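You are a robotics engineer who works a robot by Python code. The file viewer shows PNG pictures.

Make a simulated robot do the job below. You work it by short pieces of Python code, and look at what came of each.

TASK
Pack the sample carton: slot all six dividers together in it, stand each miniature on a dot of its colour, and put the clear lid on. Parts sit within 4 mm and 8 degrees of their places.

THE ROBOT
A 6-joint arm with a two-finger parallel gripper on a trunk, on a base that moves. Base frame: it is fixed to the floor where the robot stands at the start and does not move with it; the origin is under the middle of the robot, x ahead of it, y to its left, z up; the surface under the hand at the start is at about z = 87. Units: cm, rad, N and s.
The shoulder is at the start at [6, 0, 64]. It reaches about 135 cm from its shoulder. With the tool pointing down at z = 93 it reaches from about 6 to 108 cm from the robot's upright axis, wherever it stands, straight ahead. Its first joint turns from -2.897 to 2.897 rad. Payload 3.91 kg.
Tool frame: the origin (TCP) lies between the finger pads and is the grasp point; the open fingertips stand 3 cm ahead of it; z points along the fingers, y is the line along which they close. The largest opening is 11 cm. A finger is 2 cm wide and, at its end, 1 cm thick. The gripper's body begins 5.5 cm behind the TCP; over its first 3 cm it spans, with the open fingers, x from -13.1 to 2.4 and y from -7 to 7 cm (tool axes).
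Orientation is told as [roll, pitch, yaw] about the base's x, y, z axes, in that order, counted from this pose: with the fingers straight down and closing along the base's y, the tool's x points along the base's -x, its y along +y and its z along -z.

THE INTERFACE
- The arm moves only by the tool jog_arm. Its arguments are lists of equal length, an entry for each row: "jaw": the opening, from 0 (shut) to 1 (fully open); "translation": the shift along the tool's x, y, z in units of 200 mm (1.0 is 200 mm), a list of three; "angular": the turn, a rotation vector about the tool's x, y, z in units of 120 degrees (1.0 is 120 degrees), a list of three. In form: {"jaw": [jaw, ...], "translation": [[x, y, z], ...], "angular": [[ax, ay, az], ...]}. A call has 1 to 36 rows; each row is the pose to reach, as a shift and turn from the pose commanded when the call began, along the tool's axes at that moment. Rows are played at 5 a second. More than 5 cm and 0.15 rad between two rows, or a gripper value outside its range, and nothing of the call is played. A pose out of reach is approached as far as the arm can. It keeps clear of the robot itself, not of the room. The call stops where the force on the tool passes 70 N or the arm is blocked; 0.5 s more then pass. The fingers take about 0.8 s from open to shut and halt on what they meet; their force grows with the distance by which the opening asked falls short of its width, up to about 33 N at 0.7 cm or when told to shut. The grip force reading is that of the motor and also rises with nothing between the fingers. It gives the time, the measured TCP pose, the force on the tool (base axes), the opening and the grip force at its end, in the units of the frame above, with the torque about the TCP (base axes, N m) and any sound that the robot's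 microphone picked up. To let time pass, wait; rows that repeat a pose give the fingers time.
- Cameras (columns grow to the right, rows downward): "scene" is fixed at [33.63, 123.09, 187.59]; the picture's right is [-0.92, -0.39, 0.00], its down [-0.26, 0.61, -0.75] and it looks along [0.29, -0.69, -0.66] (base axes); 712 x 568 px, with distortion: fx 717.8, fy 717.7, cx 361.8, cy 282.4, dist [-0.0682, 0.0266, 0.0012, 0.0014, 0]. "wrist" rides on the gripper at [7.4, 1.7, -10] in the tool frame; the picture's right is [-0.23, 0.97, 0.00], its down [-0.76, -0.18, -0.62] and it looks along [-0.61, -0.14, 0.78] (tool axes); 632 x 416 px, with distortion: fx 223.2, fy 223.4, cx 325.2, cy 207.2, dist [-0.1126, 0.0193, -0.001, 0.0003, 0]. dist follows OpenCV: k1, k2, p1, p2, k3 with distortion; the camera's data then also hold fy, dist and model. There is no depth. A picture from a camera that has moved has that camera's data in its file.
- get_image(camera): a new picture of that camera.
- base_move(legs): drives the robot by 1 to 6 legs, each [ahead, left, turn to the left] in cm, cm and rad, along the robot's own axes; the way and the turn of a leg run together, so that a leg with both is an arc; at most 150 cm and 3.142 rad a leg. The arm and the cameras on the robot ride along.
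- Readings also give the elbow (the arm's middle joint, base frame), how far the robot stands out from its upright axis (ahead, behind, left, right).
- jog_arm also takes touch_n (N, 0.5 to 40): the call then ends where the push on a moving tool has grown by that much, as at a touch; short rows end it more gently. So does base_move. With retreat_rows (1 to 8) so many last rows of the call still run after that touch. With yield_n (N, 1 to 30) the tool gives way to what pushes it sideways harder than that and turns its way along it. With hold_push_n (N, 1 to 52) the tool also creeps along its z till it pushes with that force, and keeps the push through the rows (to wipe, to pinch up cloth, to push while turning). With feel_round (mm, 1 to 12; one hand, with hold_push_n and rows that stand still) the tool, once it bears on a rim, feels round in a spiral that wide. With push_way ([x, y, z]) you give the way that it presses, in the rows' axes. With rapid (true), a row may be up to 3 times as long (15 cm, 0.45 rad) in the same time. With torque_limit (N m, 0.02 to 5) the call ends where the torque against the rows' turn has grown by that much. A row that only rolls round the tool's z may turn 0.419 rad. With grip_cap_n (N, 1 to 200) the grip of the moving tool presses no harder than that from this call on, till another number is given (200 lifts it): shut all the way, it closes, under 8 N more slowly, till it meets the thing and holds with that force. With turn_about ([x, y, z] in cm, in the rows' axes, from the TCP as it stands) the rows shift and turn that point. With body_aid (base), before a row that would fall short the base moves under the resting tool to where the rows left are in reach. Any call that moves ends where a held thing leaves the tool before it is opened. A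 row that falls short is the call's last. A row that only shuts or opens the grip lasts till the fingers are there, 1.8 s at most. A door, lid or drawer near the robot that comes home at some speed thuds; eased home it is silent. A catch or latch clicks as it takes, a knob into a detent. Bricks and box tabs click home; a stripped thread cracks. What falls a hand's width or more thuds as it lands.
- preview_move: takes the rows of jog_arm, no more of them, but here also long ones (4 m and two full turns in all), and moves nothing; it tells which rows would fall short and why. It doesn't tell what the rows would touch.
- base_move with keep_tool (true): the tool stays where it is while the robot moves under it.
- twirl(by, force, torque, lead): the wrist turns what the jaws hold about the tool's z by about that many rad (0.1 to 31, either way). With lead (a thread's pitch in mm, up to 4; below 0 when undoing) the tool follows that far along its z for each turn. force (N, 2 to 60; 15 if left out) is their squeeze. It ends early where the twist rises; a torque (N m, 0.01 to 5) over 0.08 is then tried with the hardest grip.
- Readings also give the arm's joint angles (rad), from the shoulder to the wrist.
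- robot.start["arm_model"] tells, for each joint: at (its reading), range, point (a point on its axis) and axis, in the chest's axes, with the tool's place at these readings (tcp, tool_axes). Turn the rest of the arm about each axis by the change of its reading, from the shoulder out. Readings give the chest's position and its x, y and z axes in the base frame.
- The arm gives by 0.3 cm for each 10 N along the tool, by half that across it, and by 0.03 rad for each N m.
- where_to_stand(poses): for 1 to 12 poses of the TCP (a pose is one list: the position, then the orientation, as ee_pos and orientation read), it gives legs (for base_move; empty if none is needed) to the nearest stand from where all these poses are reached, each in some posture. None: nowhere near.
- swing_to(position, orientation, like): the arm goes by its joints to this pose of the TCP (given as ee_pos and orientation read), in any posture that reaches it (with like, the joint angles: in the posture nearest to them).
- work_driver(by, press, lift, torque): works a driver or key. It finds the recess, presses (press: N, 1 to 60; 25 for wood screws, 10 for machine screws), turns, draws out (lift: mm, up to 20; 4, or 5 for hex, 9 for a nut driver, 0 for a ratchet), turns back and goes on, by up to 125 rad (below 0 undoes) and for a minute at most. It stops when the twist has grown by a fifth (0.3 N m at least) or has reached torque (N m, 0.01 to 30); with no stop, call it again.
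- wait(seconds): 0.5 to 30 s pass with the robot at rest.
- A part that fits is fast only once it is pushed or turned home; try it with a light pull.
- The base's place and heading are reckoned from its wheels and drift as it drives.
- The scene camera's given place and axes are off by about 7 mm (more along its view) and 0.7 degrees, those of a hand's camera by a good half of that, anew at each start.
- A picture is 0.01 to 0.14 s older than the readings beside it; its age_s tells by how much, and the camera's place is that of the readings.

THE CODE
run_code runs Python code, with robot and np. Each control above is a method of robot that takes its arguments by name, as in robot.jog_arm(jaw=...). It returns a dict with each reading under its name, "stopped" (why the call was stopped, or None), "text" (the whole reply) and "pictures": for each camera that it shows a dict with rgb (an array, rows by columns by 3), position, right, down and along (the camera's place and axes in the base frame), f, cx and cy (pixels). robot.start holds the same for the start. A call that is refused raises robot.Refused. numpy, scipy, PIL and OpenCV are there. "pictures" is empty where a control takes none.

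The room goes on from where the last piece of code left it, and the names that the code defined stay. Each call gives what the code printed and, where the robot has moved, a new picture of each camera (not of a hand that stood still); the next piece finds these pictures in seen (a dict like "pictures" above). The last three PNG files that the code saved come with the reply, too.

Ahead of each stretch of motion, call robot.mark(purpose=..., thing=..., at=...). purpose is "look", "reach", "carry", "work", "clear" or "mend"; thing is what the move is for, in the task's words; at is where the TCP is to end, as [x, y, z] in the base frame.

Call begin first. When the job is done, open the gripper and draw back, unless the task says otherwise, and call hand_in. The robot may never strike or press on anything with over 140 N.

Request:
begin()

```text
The code runs in /workdir/runs/start0.
t: 0.0
ee_pos: [64.58, -6.63, 119.32]
orientation: [0.0, 0.0, -0.001]
force: [-0.2, 0.5, -0.8]
ft_torque: [-0.03, 0.01, 0.0]
gripper_width: 11.0
grasp_force: 0.0
joint angles: [0.112, 0.028, 0.0, 1.314, 0.0, 1.796, -0.11]
elbow: [12.43, -0.77, 122.97]
robot x, y, heading: [0.06, -0.13, -0.002]
stands out: [77.9, 30.5, 30.5, 30.5]
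chest position: [6.22, 0.01, 63.94]
chest axes: [[1.0, 0.0, -0.0031], [0.0, 1.0, 0.0002], [0.0031, -0.0002, 1.0]]
at 0 s; pictures: scene, wrist
```

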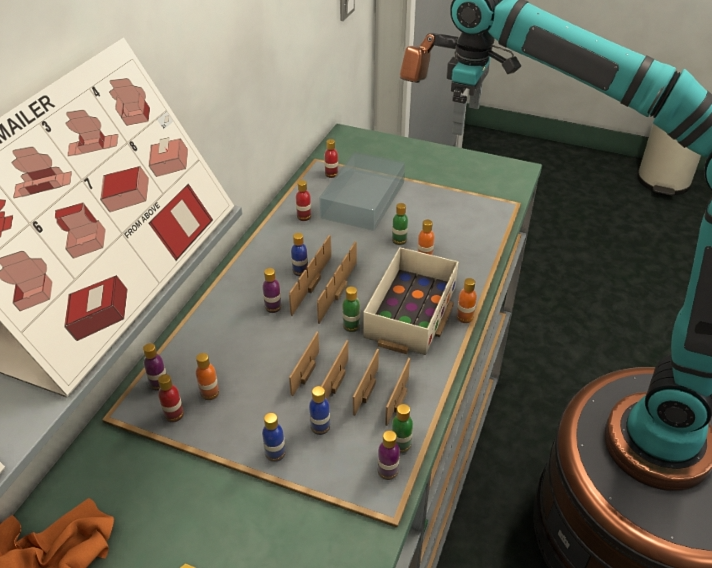

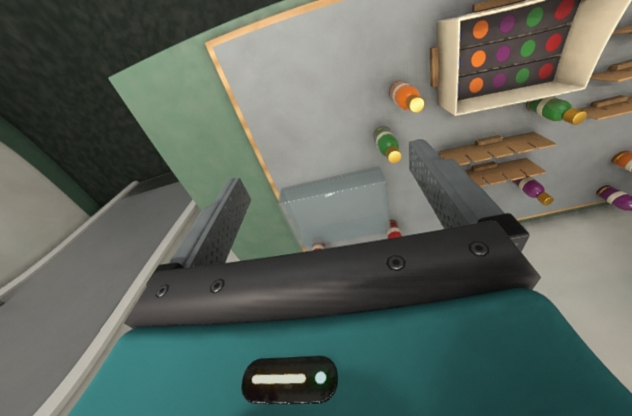

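```python
import cv2, os
from PIL import Image
print(robot.start.keys())
for k,v in robot.start.items():
    if k not in ('pictures','text'): print(k,v)
P=robot.start['pictures']
for c in P:
    print(c,{k:v for k,v in P[c].items() if k!='rgb'})
def save(name,img,box=None,s=3):
    if box is not None:
        x0,y0,x1,y1=box; img=img[y0:y1,x0:x1]
    img=cv2.resize(np.ascontiguousarray(img),None,fx=s,fy=s,interpolation=cv2.INTER_CUBIC)
    Image.fromarray(img).save(name)
save('a.png',P['scene']['rgb'],(240,120,520,350),5)
save('b.png',P['scene']['rgb'],(120,300,460,500),4)
save('c.png',P['wrist']['rgb'],(270,0,632,270),4)
print(os.getcwd())
```

```text
dict_keys(['stopped', 'text', 't', 'ee_pos', 'orientation', 'force', 'ft_torque', 'gripper_width', 'grasp_force', 'joint angles', 'elbow', 'robot x, y, heading', 'stands out', 'chest position', 'chest axes', 'pictures', 'arm_model'])
stopped None
t 0.0
ee_pos [64.58, -6.63, 119.32]
orientation [0.0, 0.0, -0.001]
force [-0.2, 0.5, -0.8]
ft_torque [-0.03, 0.01, 0.0]
gripper_width 11.0
grasp_force 0.0
joint angles [0.112, 0.028, 0.0, 1.314, 0.0, 1.796, -0.11]
elbow [12.43, -0.77, 122.97]
robot x, y, heading [0.06, -0.13, -0.002]
stands out [77.9, 30.5, 30.5, 30.5]
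chest position [6.22, 0.01, 63.94]
chest axes [[1.0, 0.0, -0.0031], [0.0, 1.0, 0.0002], [0.0031, -0.0002, 1.0]]
arm_model {'at': [0.11118, 0.0281, 0.0, 1.31406, 0.0007, 1.79612, -0.11048], 'range': [[-2.86234, 2.86234], [-1.46608, 2.05949], [0.0, 0.0], [0.03491, 2.56563], [-2.86234, 2.86234], [-2.00713, 2.00713], [-3.00197, 3.00197]], 'point': [[-0.15, 0.01, -14.93], [-0.2, 0.02, 0.07], [0.25, -0.04, 17.85], [5.87, -0.67, 59.22], [21.76, -2.44, 67.74], [57.75, -6.46, 76.28], [57.79, -6.46, 69.28]], 'axis': [[0.0031, -0.0002, -1.0], [0.111, 0.9938, 0.0001], [0.0, 0.0, 0.0], [0.111, 0.9938, 0.0001], [0.9673, -0.108, 0.2296], [0.1108, 0.9938, 0.0008], [0.0064, 0.0001, -1.0]], 'slides': [False, False, False, False, False, False, False], 'tcp': [57.88, -6.46, 55.78], 'tool_axes': [[-1.0, 0.0006, -0.0064], [0.0006, 1.0, 0.0001], [0.0064, 0.0001, -1.0]]}
scene {'position': array([ 33.63, 123.09, 187.59]), 'right': array([-0.9213, -0.3888,  0.    ]), 'down': array([-0.2561,  0.6069, -0.7524]), 'along': array([ 0.2925, -0.6932, -0.6588]), 'f': 717.8, 'cx': 361.8, 'cy': 282.4, 'fy': 717.7, 'dist': array([-0.0682,  0.0266,  0.0012,  0.0014,  0.    ]), 'model': 'radial', 'age_s': 0.067}
wrist {'position': array([ 57.25,  -4.69, 129.23]), 'right': array([ 2.275e-01,  9.738e-01, -1.000e-04]), 'down': array([ 0.7612, -0.1778,  0.6237]), 'along': array([ 0.6073, -0.1419, -0.7817]), 'f': 223.2, 'cx': 325.2, 'cy': 207.2, 'fy': 223.4, 'dist': array([-0.1126,  0.0193, -0.001 ,  0.0003,  0.    ]), 'model': 'radial', 'age_s': 0.084}
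/workdir/runs/start0
at 0 s; pictures: a.png, b.png, c.png
```

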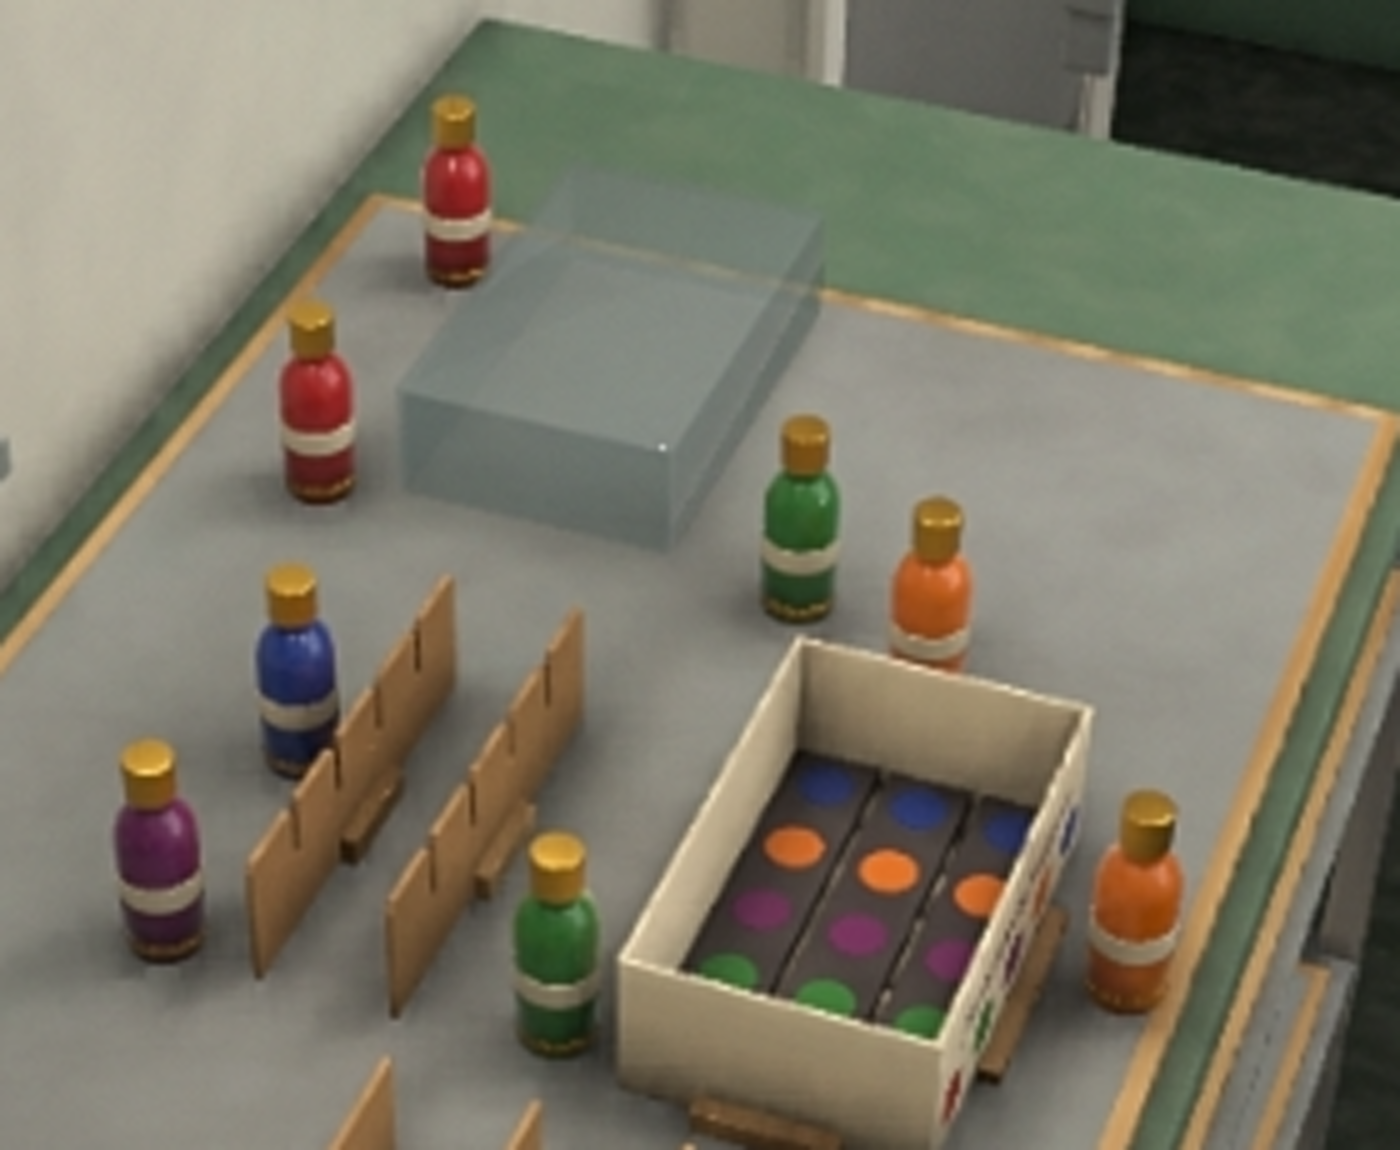

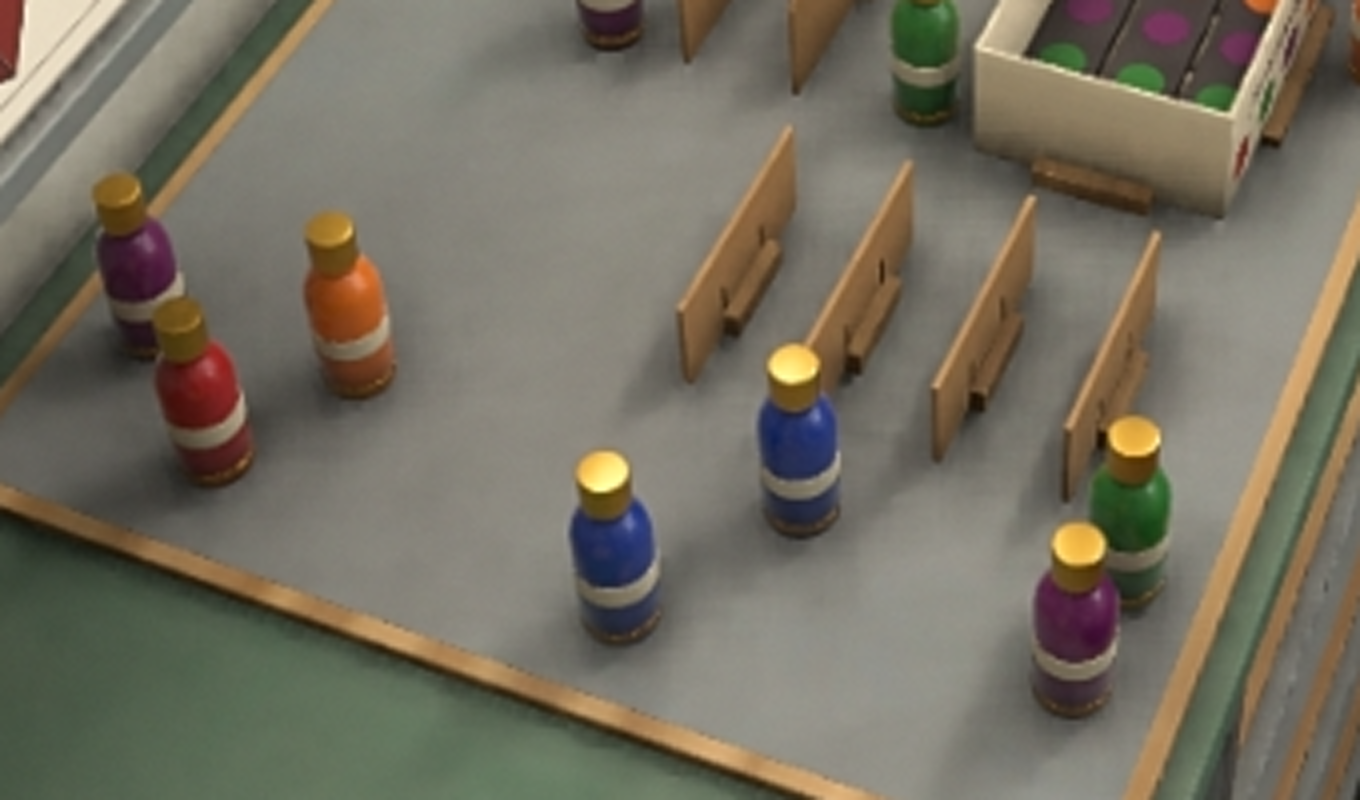

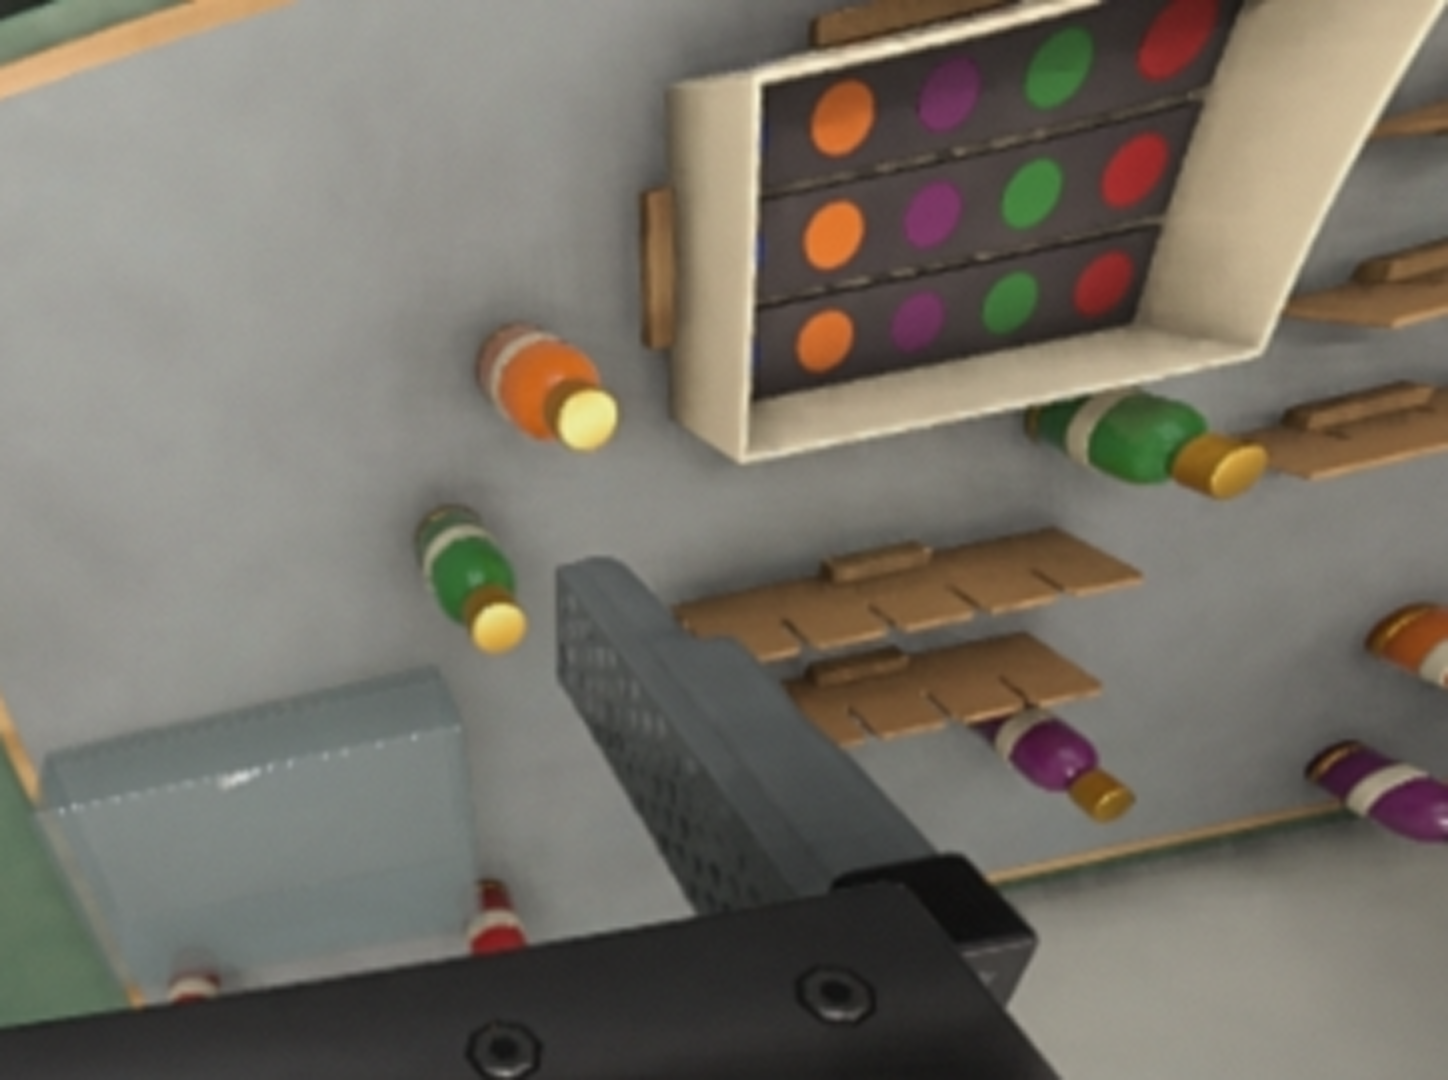

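```python
from scipy.spatial.transform import Rotation as Rot
from scipy.optimize import least_squares
np.set_printoptions(precision=2,suppress=True,linewidth=160)
def camK(c): return np.array([[c['f'],0,c['cx']],[0,c['fy'],c['cy']],[0,0,1.]])
def camR(c):
    R=np.array([c['right'],c['down'],c['along']],float).T
    u,s,vt=np.linalg.svd(R); return u@vt
def ray(c,uv):
    uv=np.array(uv,float).reshape(-1,1,2)
    n=cv2.undistortPointsIter(uv,camK(c),np.array(c['dist'],float),None,None,(3,100,1e-9)).reshape(-1,2)
    d=np.c_[n,np.ones(len(n))]@camR(c).T
    return d/np.linalg.norm(d,axis=1,keepdims=True)
def onz(c,uv,z):
    d=ray(c,uv); p=np.array(c['position'],float)
    r=p+d*((z-p[2])/d[:,2])[:,None]
    return r[0] if np.ndim(uv)==1 else r
def proj(c,X):
    X=np.array(X,float); one=X.ndim==1; X=X.reshape(-1,3)
    Y=(X-np.array(c['position']))@camR(c)
    x=Y[:,0]/Y[:,2];y=Y[:,1]/Y[:,2];r2=x*x+y*y
    k1,k2,p1,p2,k3=c['dist']
    f=1+k1*r2+k2*r2**2+k3*r2**3
    xd=x*f+2*p1*x*y+p2*(r2+2*x*x); yd=y*f+p1*(r2+2*y*y)+2*p2*x*y
    r=np.c_[c['f']*xd+c['cx'],c['fy']*yd+c['cy']]
    return r[0] if one else r
def tri(obs):
    A=np.zeros((3,3));b=np.zeros(3)
    for c,uv in obs:
        d=ray(c,uv)[0];M=np.eye(3)-np.outer(d,d);A+=M;b+=M@np.array(c['position'])
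    X=np.linalg.solve(A,b)
    return X,[proj(c,X)-np.array(uv) for c,uv in obs]
def crop2px(box,s,p): return ((np.array(p,float)+0.5)/s-0.5+np.array(box[:2]))
S0=P['scene'];W0=P['wrist']
A=lambda *p:crop2px((240,120),5,p)
B=lambda *p:crop2px((120,300),4,p)
C=lambda *p:crop2px((270,0),4,p)
pairs={'orangeDot far':(A(794,847),C(825,340)),'orangeDot mid':(A(889,871),C(834,235)),'purple far':(A(763,909),C(917,321)),'purple mid':(A(858,934),C(933,214)),
'carton top far -y':(A(803,638),C(744,459)),'carton top near -y':(A(1091,709),C(757,74)),'carton top far +y':(A(622,959),C(1262,350)),
'cap orange':(A(938,512),C(587,417)),'cap green':(A(806,430),C(498,626)),'cap green2':(A(557,851),C(1238,470)),'cap purple':(A(148,757),C(1110,799)),
'L1 top +y':(A(391,900),C(1141,575)),'L1 bot +y':(A(394,1015),C(1055,528)),'L2 top +y':(A(252,862),C(1101,686)),'L2 bot +y':(A(259,977),C(1028,632)),
'lid top near +y':(A(668,449),C(459,724)),'lid bot near +y':(A(668,550),C(437,667)),'lid top near -y':(A(824,215),C(35,812)),'lid bot near -y':(A(822,305),C(47,755)),
'mat corner':(A(1395,412),np.array([206,43.]))}
for k,(a,b) in pairs.items():
    X,e=tri([(S0,a),(W0,b)]);print(k,X,e)
save('a.png',S0['rgb'],(310,140,420,240),12)
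save('b.png',W0['rgb'],(260,150,410,260),9)
save('c.png',S0['rgb'],(340,235,490,365),9)
```

```text
orangeDot far [68.87 18.94 89.44] [array([2.56, 1.24]), array([0.32, 3.58])]
orangeDot mid [64.79 18.8  89.5 ] [array([2.61, 1.02]), array([0.34, 3.79])]
purple far [68.71 22.96 89.48] [array([2.5 , 1.21]), array([0.21, 3.45])]
purple mid [64.65 22.87 89.54] [array([2.69, 1.07]), array([0.19, 3.89])]
carton top far -y [71.1 12.8 95.2] [array([2.07, 1.22]), array([0.32, 3.29])]
carton top near -y [58.67 12.38 95.23] [array([2.86, 0.68]), array([0.62, 5.21])]
carton top far +y [70.51 33.46 95.2 ] [array([2.48, 1.44]), array([-0.31,  3.73])]
cap orange [67.65  5.8  97.87] [array([2.6, 1.3]), array([0.7 , 4.57])]
cap green [74.96  2.31 97.72] [array([2.07, 1.58]), array([0.42, 3.61])]
cap green2 [73.94 31.67 97.89] [array([2.26, 1.58]), array([-0.11,  3.46])]
cap purple [90.66 32.9  97.74] [array([2.09, 2.38]), array([0.13, 3.07])]
L1 top +y [80.23 33.15 94.3 ] [array([2.42, 1.95]), array([0.06, 3.29])]
L1 bot +y [80.26 33.39 88.4 ] [array([2.31, 1.69]), array([0.09, 2.82])]
L2 top +y [86.16 33.34 94.31] [array([2.13, 2.03]), array([0.1 , 2.88])]
L2 bot +y [86.16 33.63 88.48] [array([1.97, 1.69]), array([0.09, 2.38])]
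lid top near +y [81.83  1.09 93.88] [array([2.12, 1.97]), array([0.3 , 3.43])]
lid bot near +y [81.76  1.12 88.35] [array([2.07, 1.69]), array([0.33, 2.94])]
lid top near -y [ 82.32 -20.28  93.75] [array([1.84, 1.96]), array([0.25, 3.22])]
lid bot near -y [ 82.26 -20.43  88.52] [array([1.84, 1.65]), array([0.37, 2.77])]
mat corner [ 53.48 -22.13  89.4 ] [array([ 2.76, -0.36]), array([3.27, 3.83])]
at 0 s; pictures: a.png, b.png, c.png
```

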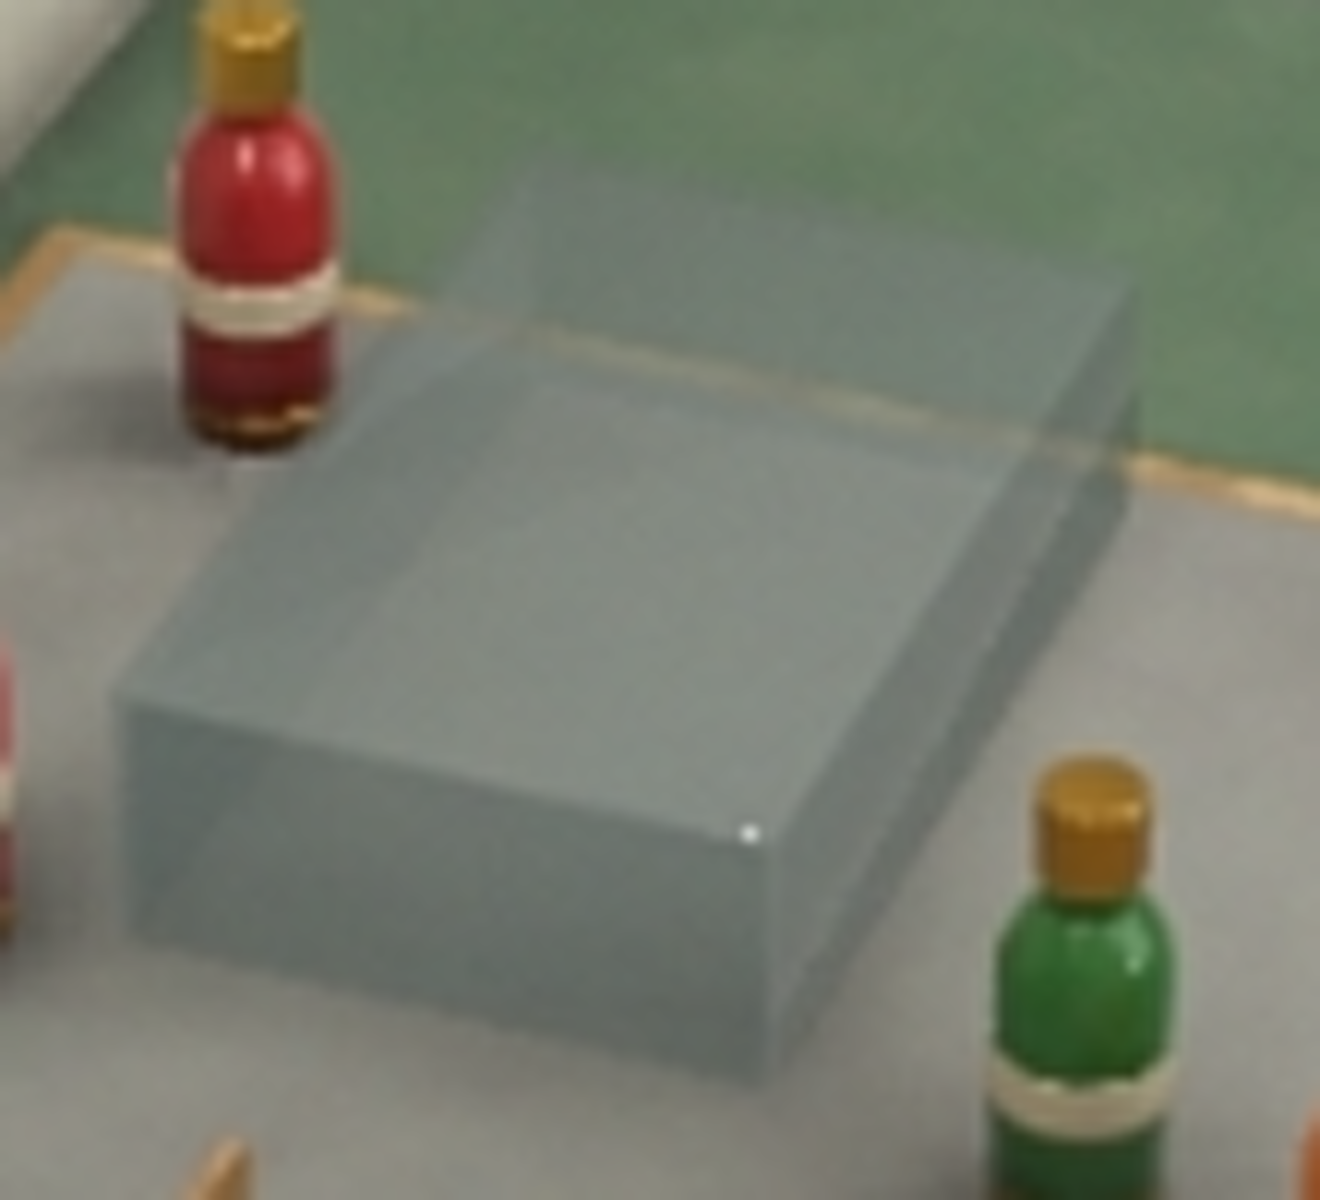

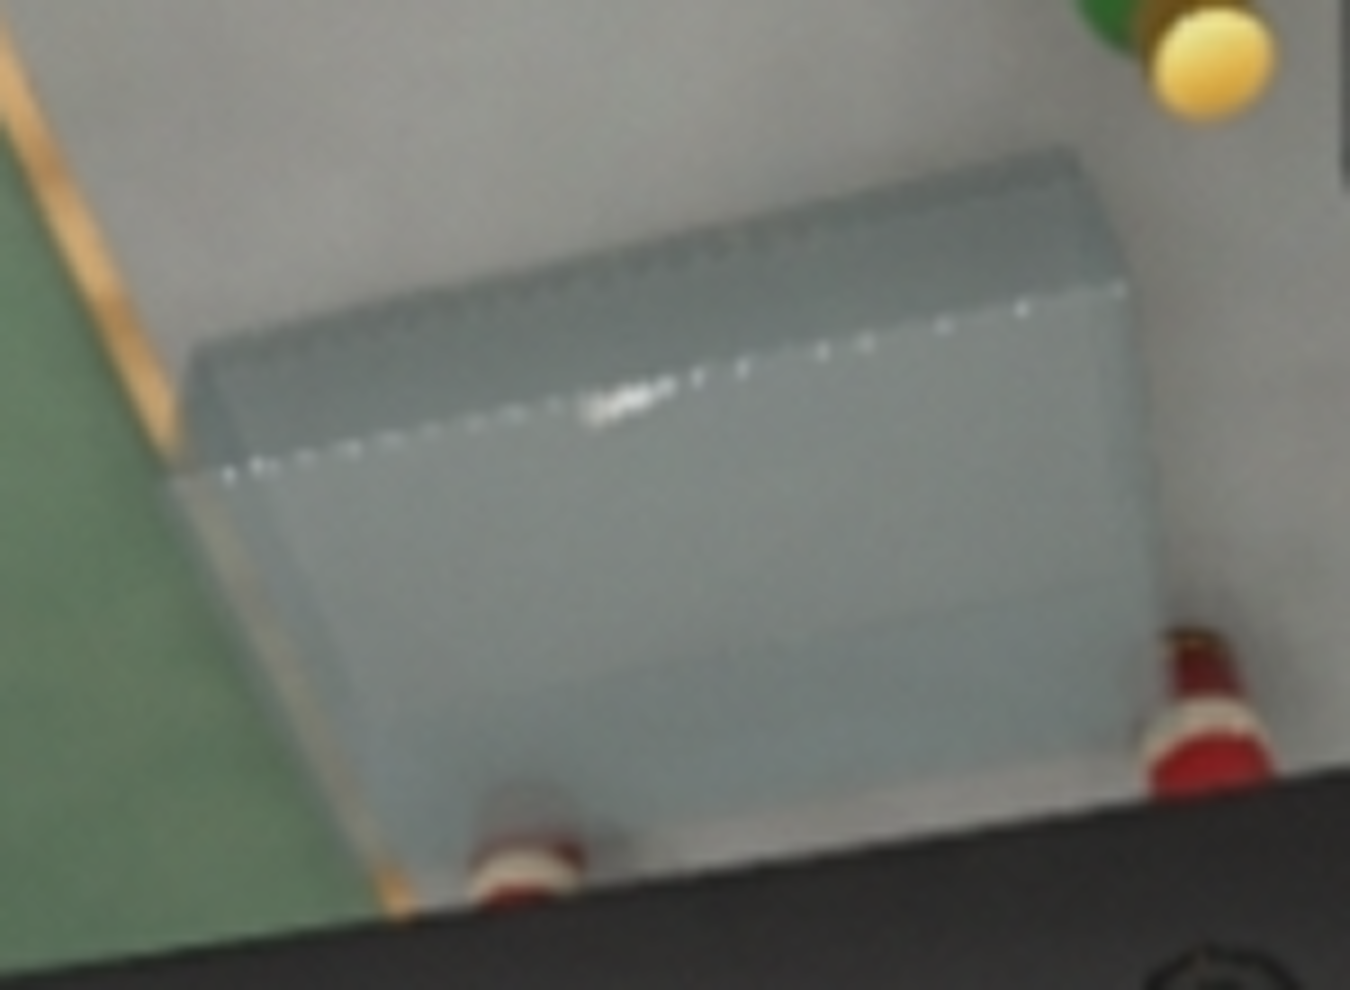

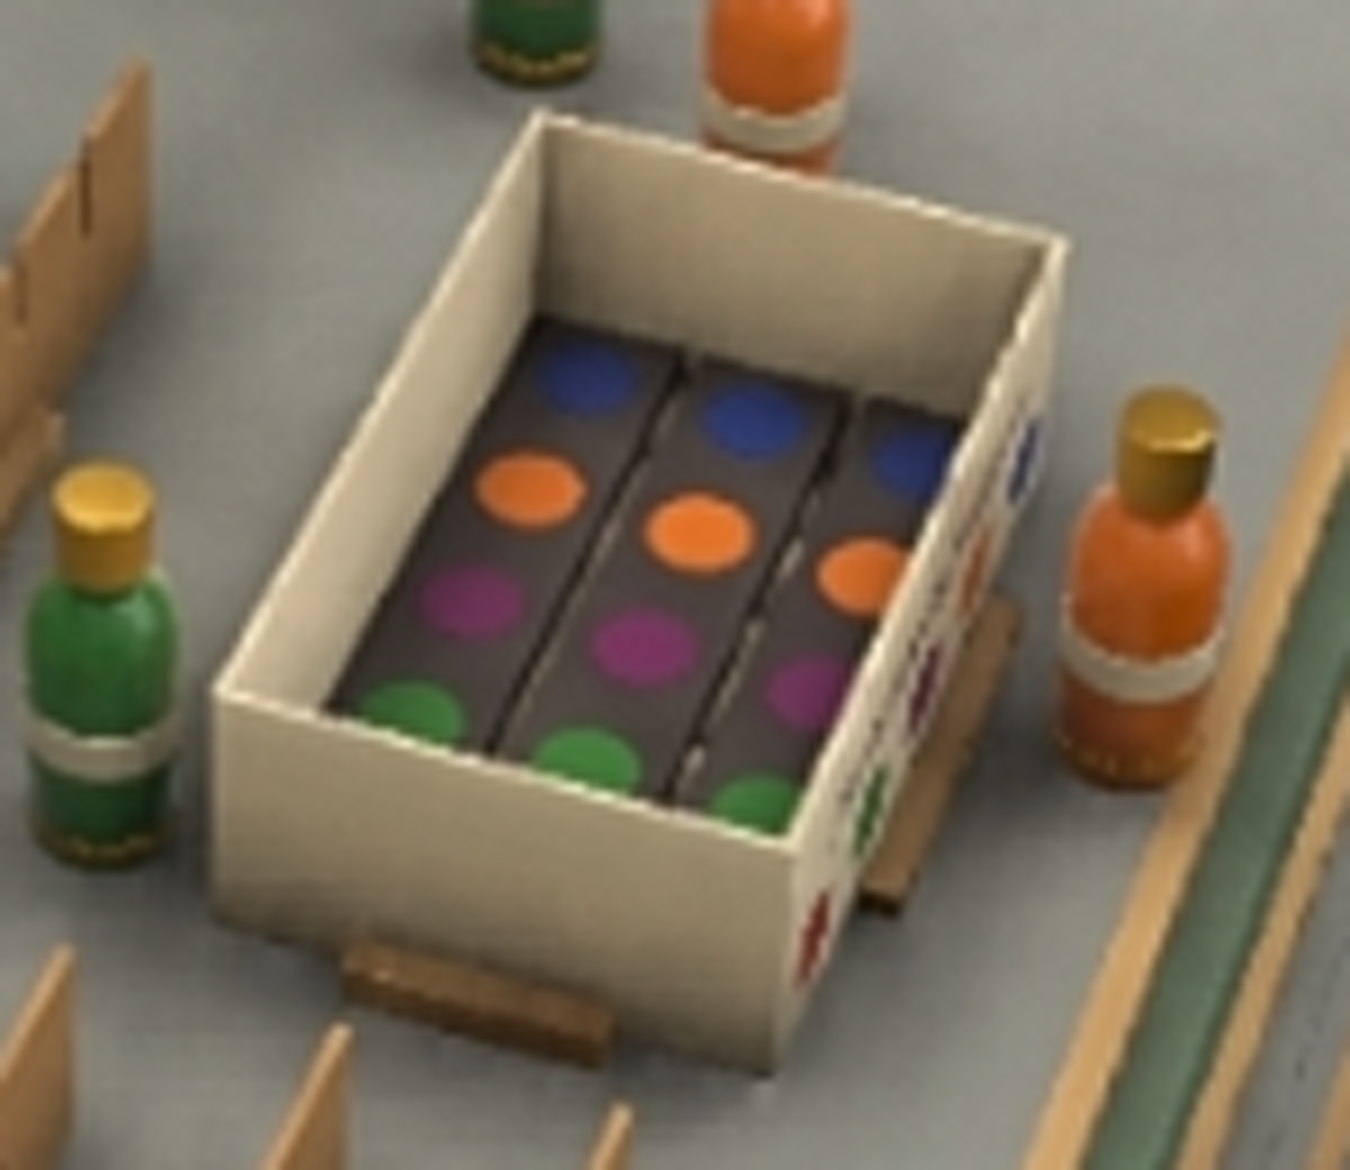

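```python
def grab(cam,n=1):
    ims=[]
    for i in range(n):
        r=robot.get_image(camera=cam)
        c=r['pictures'][cam] if 'pictures' in r else r
        ims.append(c['rgb'].astype(np.float32))
    c=dict(c); c['avg']=np.mean(ims,0); c['rgb']=np.clip(c['avg']+0.5,0,255).astype(np.uint8)
    return c
r=robot.get_image(camera='scene'); print(r.keys()); print(r.get('text'))
S0=grab('scene',12);W0=grab('wrist',12)
def savec(name,c,box,s,lo=None,hi=None):
    x0,y0,x1,y1=box; img=c['avg'][y0:y1,x0:x1]
    img=cv2.resize(np.ascontiguousarray(img),None,fx=s,fy=s,interpolation=cv2.INTER_CUBIC)
    if lo is not None: img=(img-lo)/(hi-lo)*255
    Image.fromarray(np.clip(img,0,255).astype(np.uint8)).save(name)
savec('a.png',S0,(310,140,420,240),12,80,160)
savec('b.png',W0,(260,150,410,260),9,80,160)
print(onz(S0,[A(400,390),A(668,449),A(824,215),A(572,165)],93.85))
print(S0['position'],W0['position'],W0['right'],W0['down'],W0['along'])
```

```text
dict_keys(['stopped', 'text', 'taken', 'pictures'])
taken
[[ 95.68   0.98  93.85]
 [ 82.58   0.52  93.85]
 [ 83.   -20.8   93.85]
 [ 96.28 -20.32  93.85]]
[ 33.63 123.09 187.59] [ 57.25  -4.69 129.23] [ 0.23  0.97 -0.  ] [ 0.76 -0.18  0.62] [ 0.61 -0.14 -0.78]
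at 0 s; pictures: a.png, b.png
```

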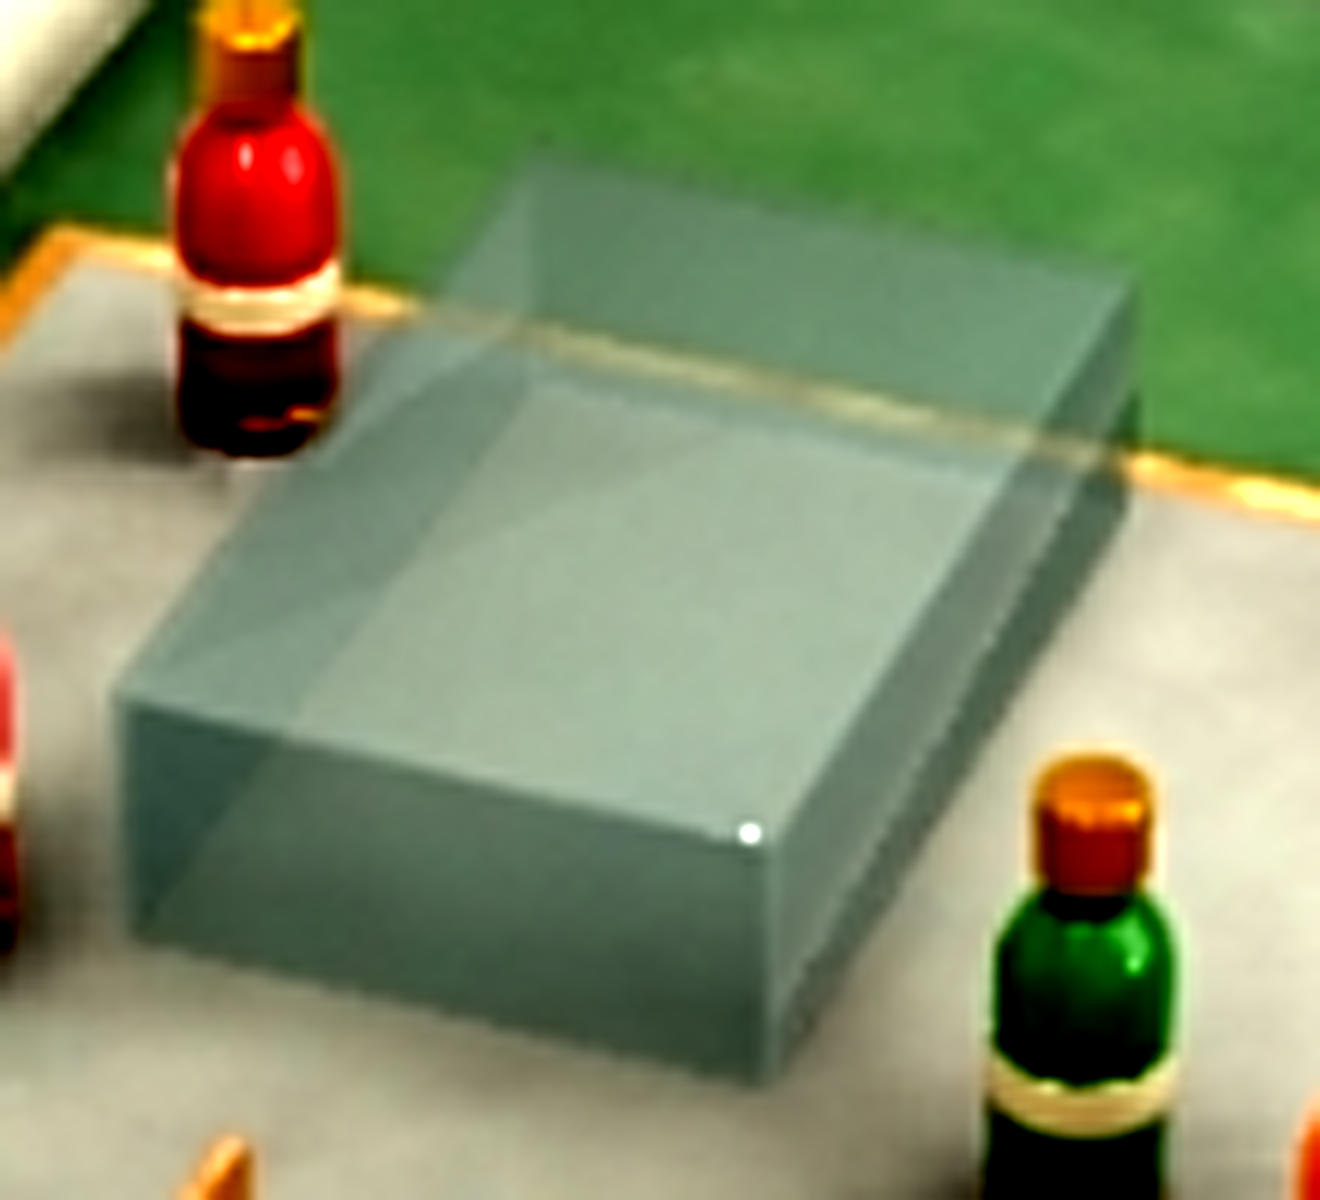

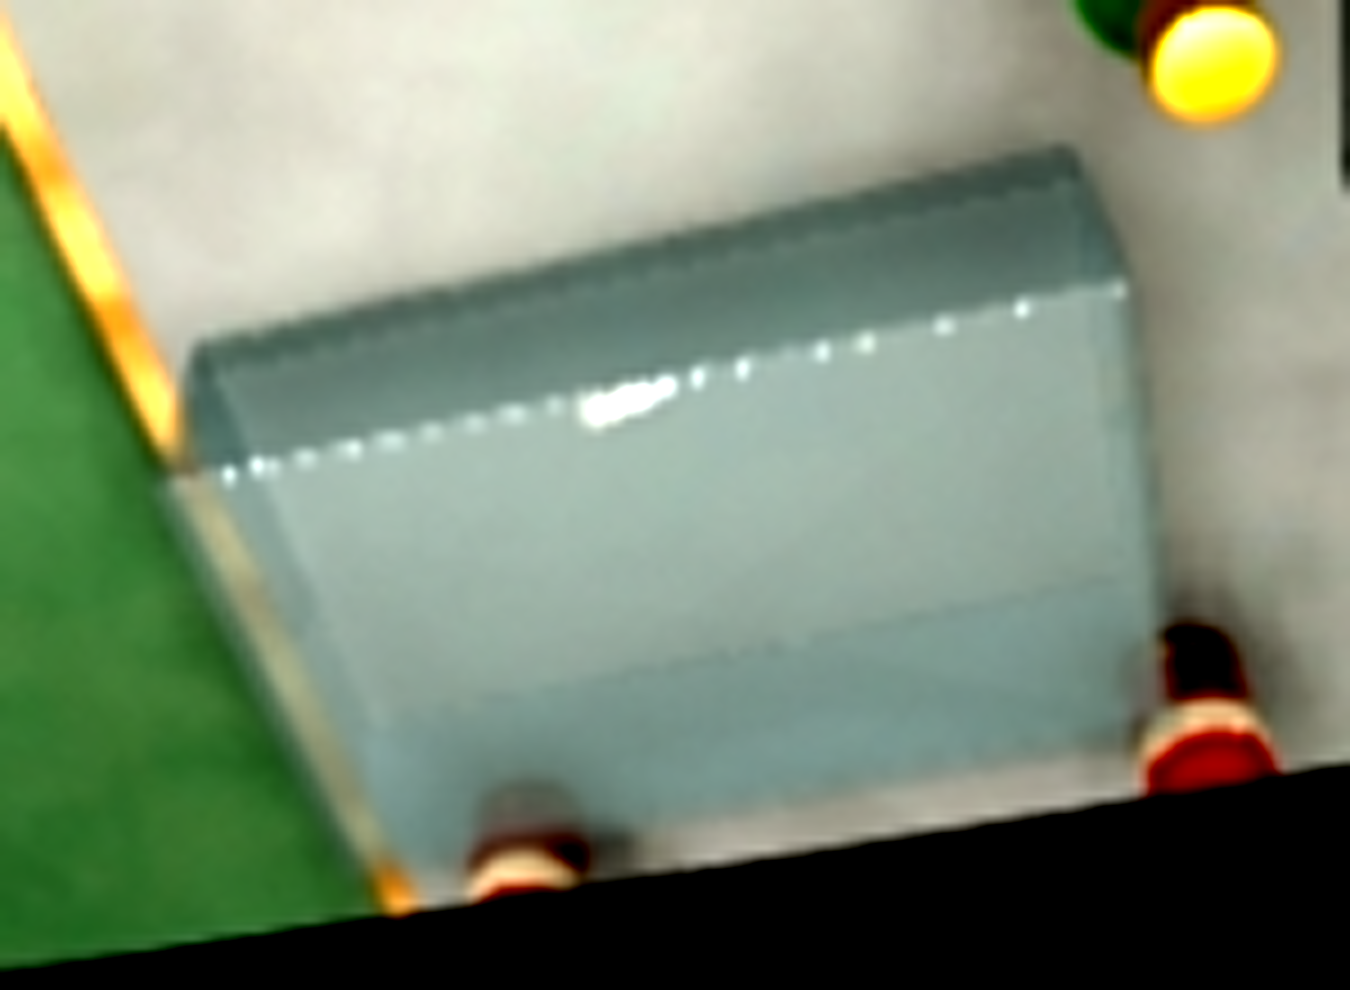

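```python
from scipy.spatial.transform import Slerp
R0=np.diag([-1.,1,-1])
def Rof(o): return Rot.from_euler('xyz',o).as_matrix()@R0
def oof(R): return Rot.from_matrix(R@R0.T).as_euler('xyz')
class St: pass
st=St(); st.r=robot.start; st.jaw=1.0
LOG=[]
def cur(): return np.array(st.r['ee_pos'],float),Rof(st.r['orientation'])
def show(r,extra=''):
    print('t',r['t'],'pos',r['ee_pos'],'ori',r['orientation'],'F',r['force'],'T',r['ft_torque'],'w',r['gripper_width'],'gf',r['grasp_force'],'stop',r['stopped'],extra)
    for k in r:
        if k not in robot.start and k not in('pictures','text'): print('  ',k,r[k])
def send(poses,jaws,quiet=False,preview=False,**kw):
    p0,Rc=cur()
    tr=[(Rc.T@(np.array(p)-p0)/20).tolist() for p,R in poses]
    an=[(Rot.from_matrix(Rc.T@R).as_rotvec()/np.radians(120)).tolist() for p,R in poses]
    jaws=[float(np.clip(j,0,1)) for j in jaws]
    if preview:
        r=robot.preview_move(jaw=jaws,translation=tr,angular=an); print(r['text']); return r
    r=robot.jog_arm(jaw=jaws,translation=tr,angular=an,**kw)
    st.r=r; st.jaw=jaws[-1]; LOG.append({k:v for k,v in r.items() if k!='pictures'})
    if not quiet: show(r)
    return r
def plan(wps,v=4.0,w=0.13,blend=3.0,acc=1.3,jaw=None,jawspan=(0,1),start=None):
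    """wps: list of (pos, orientation rpy or matrix). rounded corners, eased ends"""
    p0,Rc=cur() if start is None else start
    Ps=[p0]+[np.array(p,float) for p,o in wps]
    Rs=[Rc]+[(np.array(o) if np.ndim(o)==2 else Rof(o)) for p,o in wps]
    rv=[Rot.from_matrix(R@Rc.T).as_rotvec() for R in Rs]
    Q=np.array([np.r_[p,r*v/w] for p,r in zip(Ps,rv)])
    dist=lambda a,b:max(np.linalg.norm((a-b)[:3]),np.linalg.norm((a-b)[3:]))
    pts=[Q[0]]
    bl=blend if np.ndim(blend) else [blend]*len(Q)
    for i in range(1,len(Q)-1):
        d0=dist(Q[i],Q[i-1]);d1=dist(Q[i+1],Q[i])
        if d0<1e-6 or d1<1e-6: continue
        b=bl[i-1]
        a=Q[i]+(Q[i-1]-Q[i])*min(b/d0,0.5 if i>1 else 0.9);c=Q[i]+(Q[i+1]-Q[i])*min(b/d1,0.5 if i<len(Q)-2 else 0.9)
        for t in np.linspace(0,1,12): pts.append((1-t)**2*a+2*t*(1-t)*Q[i]+t*t*c)
    pts.append(Q[-1]); pts=np.array(pts)
    s=np.r_[0,np.cumsum([dist(a,b)+1e-9 for a,b in zip(pts[:-1],pts[1:])])];L=s[-1]
    ss=np.linspace(0,L,400); vel=np.minimum(v,np.sqrt(2*acc*np.maximum(np.minimum(ss,L-ss),0))+0.15)
    T=np.r_[0,np.cumsum(np.diff(ss)/(0.5*(vel[1:]+vel[:-1])))]
    n=max(1,int(np.ceil(T[-1]))); sk=np.interp(np.linspace(0,T[-1],n+1)[1:],T,ss)
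    q=np.array([np.interp(sk,s,pts[:,k]) for k in range(6)]).T
    poses=[(x[:3],Rot.from_rotvec(x[3:]*w/v).as_matrix()@Rc) for x in q]
    j1=st.jaw if jaw is None else jaw
    f=np.clip((sk/L-jawspan[0])/(jawspan[1]-jawspan[0]),0,1)
    return poses,list(st.jaw+(j1-st.jaw)*f)
def go(wps,v=4.0,w=0.13,blend=3.0,acc=1.3,jaw=None,jawspan=(0,1),**kw):
    poses,jaws=plan(wps,v,w,blend,acc,jaw,jawspan)
    assert len(poses)<=36,len(poses)
    return send(poses,jaws,**kw)
V={}
def snap(name,n=6,scene=False):
    c=grab('wrist',n); c['tp'],c['tR']=cur(); c['w']=st.r['gripper_width']; V[name]=c
    Rt=c['tR']; print(name,'cam in tool',np.round(Rt.T@(c['position']-c['tp']),3),np.round(Rot.from_matrix(Rt.T@camR(c)).as_rotvec(),4).tolist())
    if scene: V[name+'_s']=grab('scene',n)
    return c
W0['tp'],W0['tR']=cur();W0['w']=11.0;V['w0']=W0
print(np.round(W0['tR'].T@(W0['position']-W0['tp']),3),np.round(Rot.from_matrix(W0['tR'].T@camR(W0)).as_rotvec(),4).tolist())
robot.mark(purpose='reach',thing='long divider',at=[80.3,23,95])
r=go([([72,14,112],[0,0,0.8])],jaw=0.6)
print(r['text'])
c=snap('w1')
savec('a.png',c,(0,0,632,416),2.5)
```

```text
[ 7.33  1.93 -9.91] [-0.4788, -0.6031, 1.7227]
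t 3.4 pos [71.97, 14.2, 112.11] ori [0.001, 0.006, 0.794] F [0.1, 0.2, -0.7] T [-0.01, -0.03, 0.06] w 6.56 gf 0.0 stop None 
   joints allow a turn about the tool's z of [3.491, -2.269]
t: 3.4
ee_pos: [71.97, 14.2, 112.11]
orientation: [0.001, 0.006, 0.794]
force: [0.1, 0.2, -0.7]
ft_torque: [-0.01, -0.03, 0.06]
gripper_width: 6.56
grasp_force: 0.0
joint angles: [-0.211, 0.145, 0.0, 1.309, -0.002, 1.686, -0.585]
elbow: [18.75, 2.76, 121.77]
joints allow a turn about the tool's z of: [3.491, -2.269]
robot x, y, heading: [0.06, -0.13, -0.002]
stands out: [82.6, 30.5, 30.5, 30.5]
chest position: [6.25, 0.13, 63.91]
chest axes: [[1.0, 0.0, -0.0036], [0.0, 1.0, -0.0006], [0.0036, 0.0006, 1.0]]
w1 cam in tool [ 7.58  1.62 -9.97] [-0.4816, -0.6043, 1.7209]
at 3 s; pictures: scene, wrist, a.png
```

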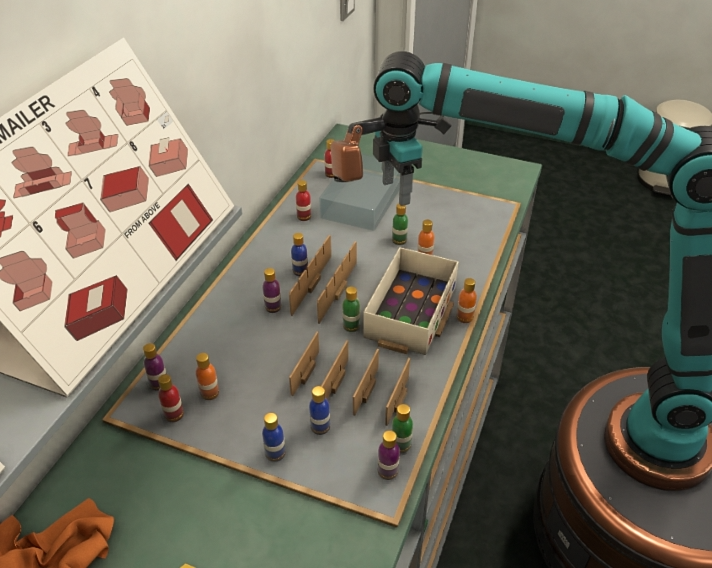

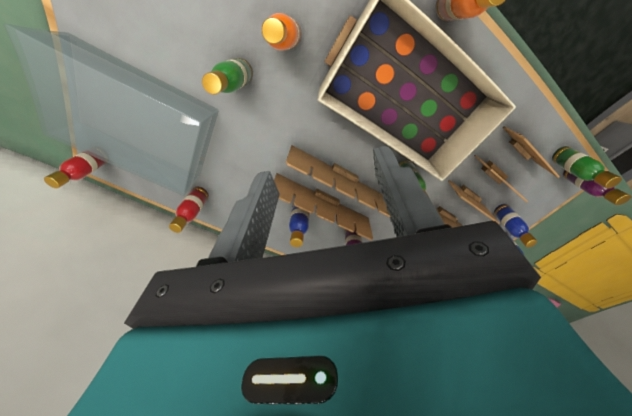

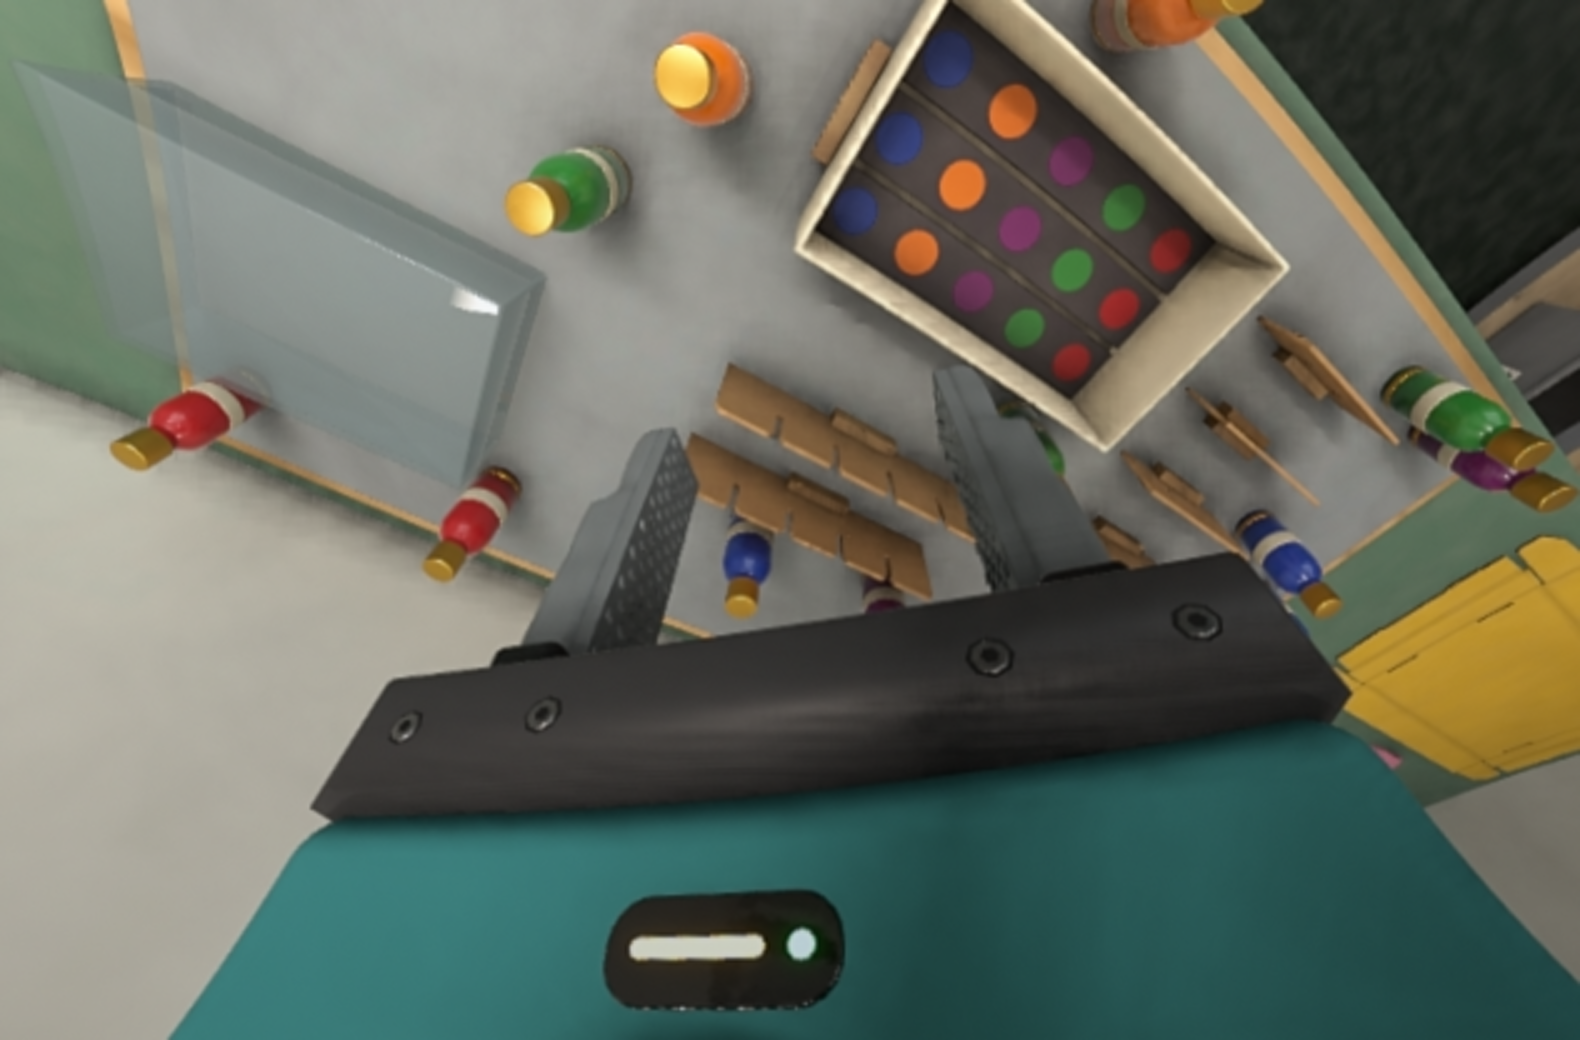

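```python
c=V['w1']
savec('a.png',c,(0,10,240,220),6)
savec('b.png',c,(310,0,530,190),7)
savec('c.png',c,(260,130,400,260),10)
print(c['position'],np.array([c['right'],c['down'],c['along']]).tolist())
```

```text
[ 65.55   9.97 122.13] [[-0.5371, 0.8435, 0.0003], [0.6613, 0.4209, 0.6209], [0.5235, 0.3336, -0.7839]]
at 3 s; pictures: a.png, b.png, c.png
```

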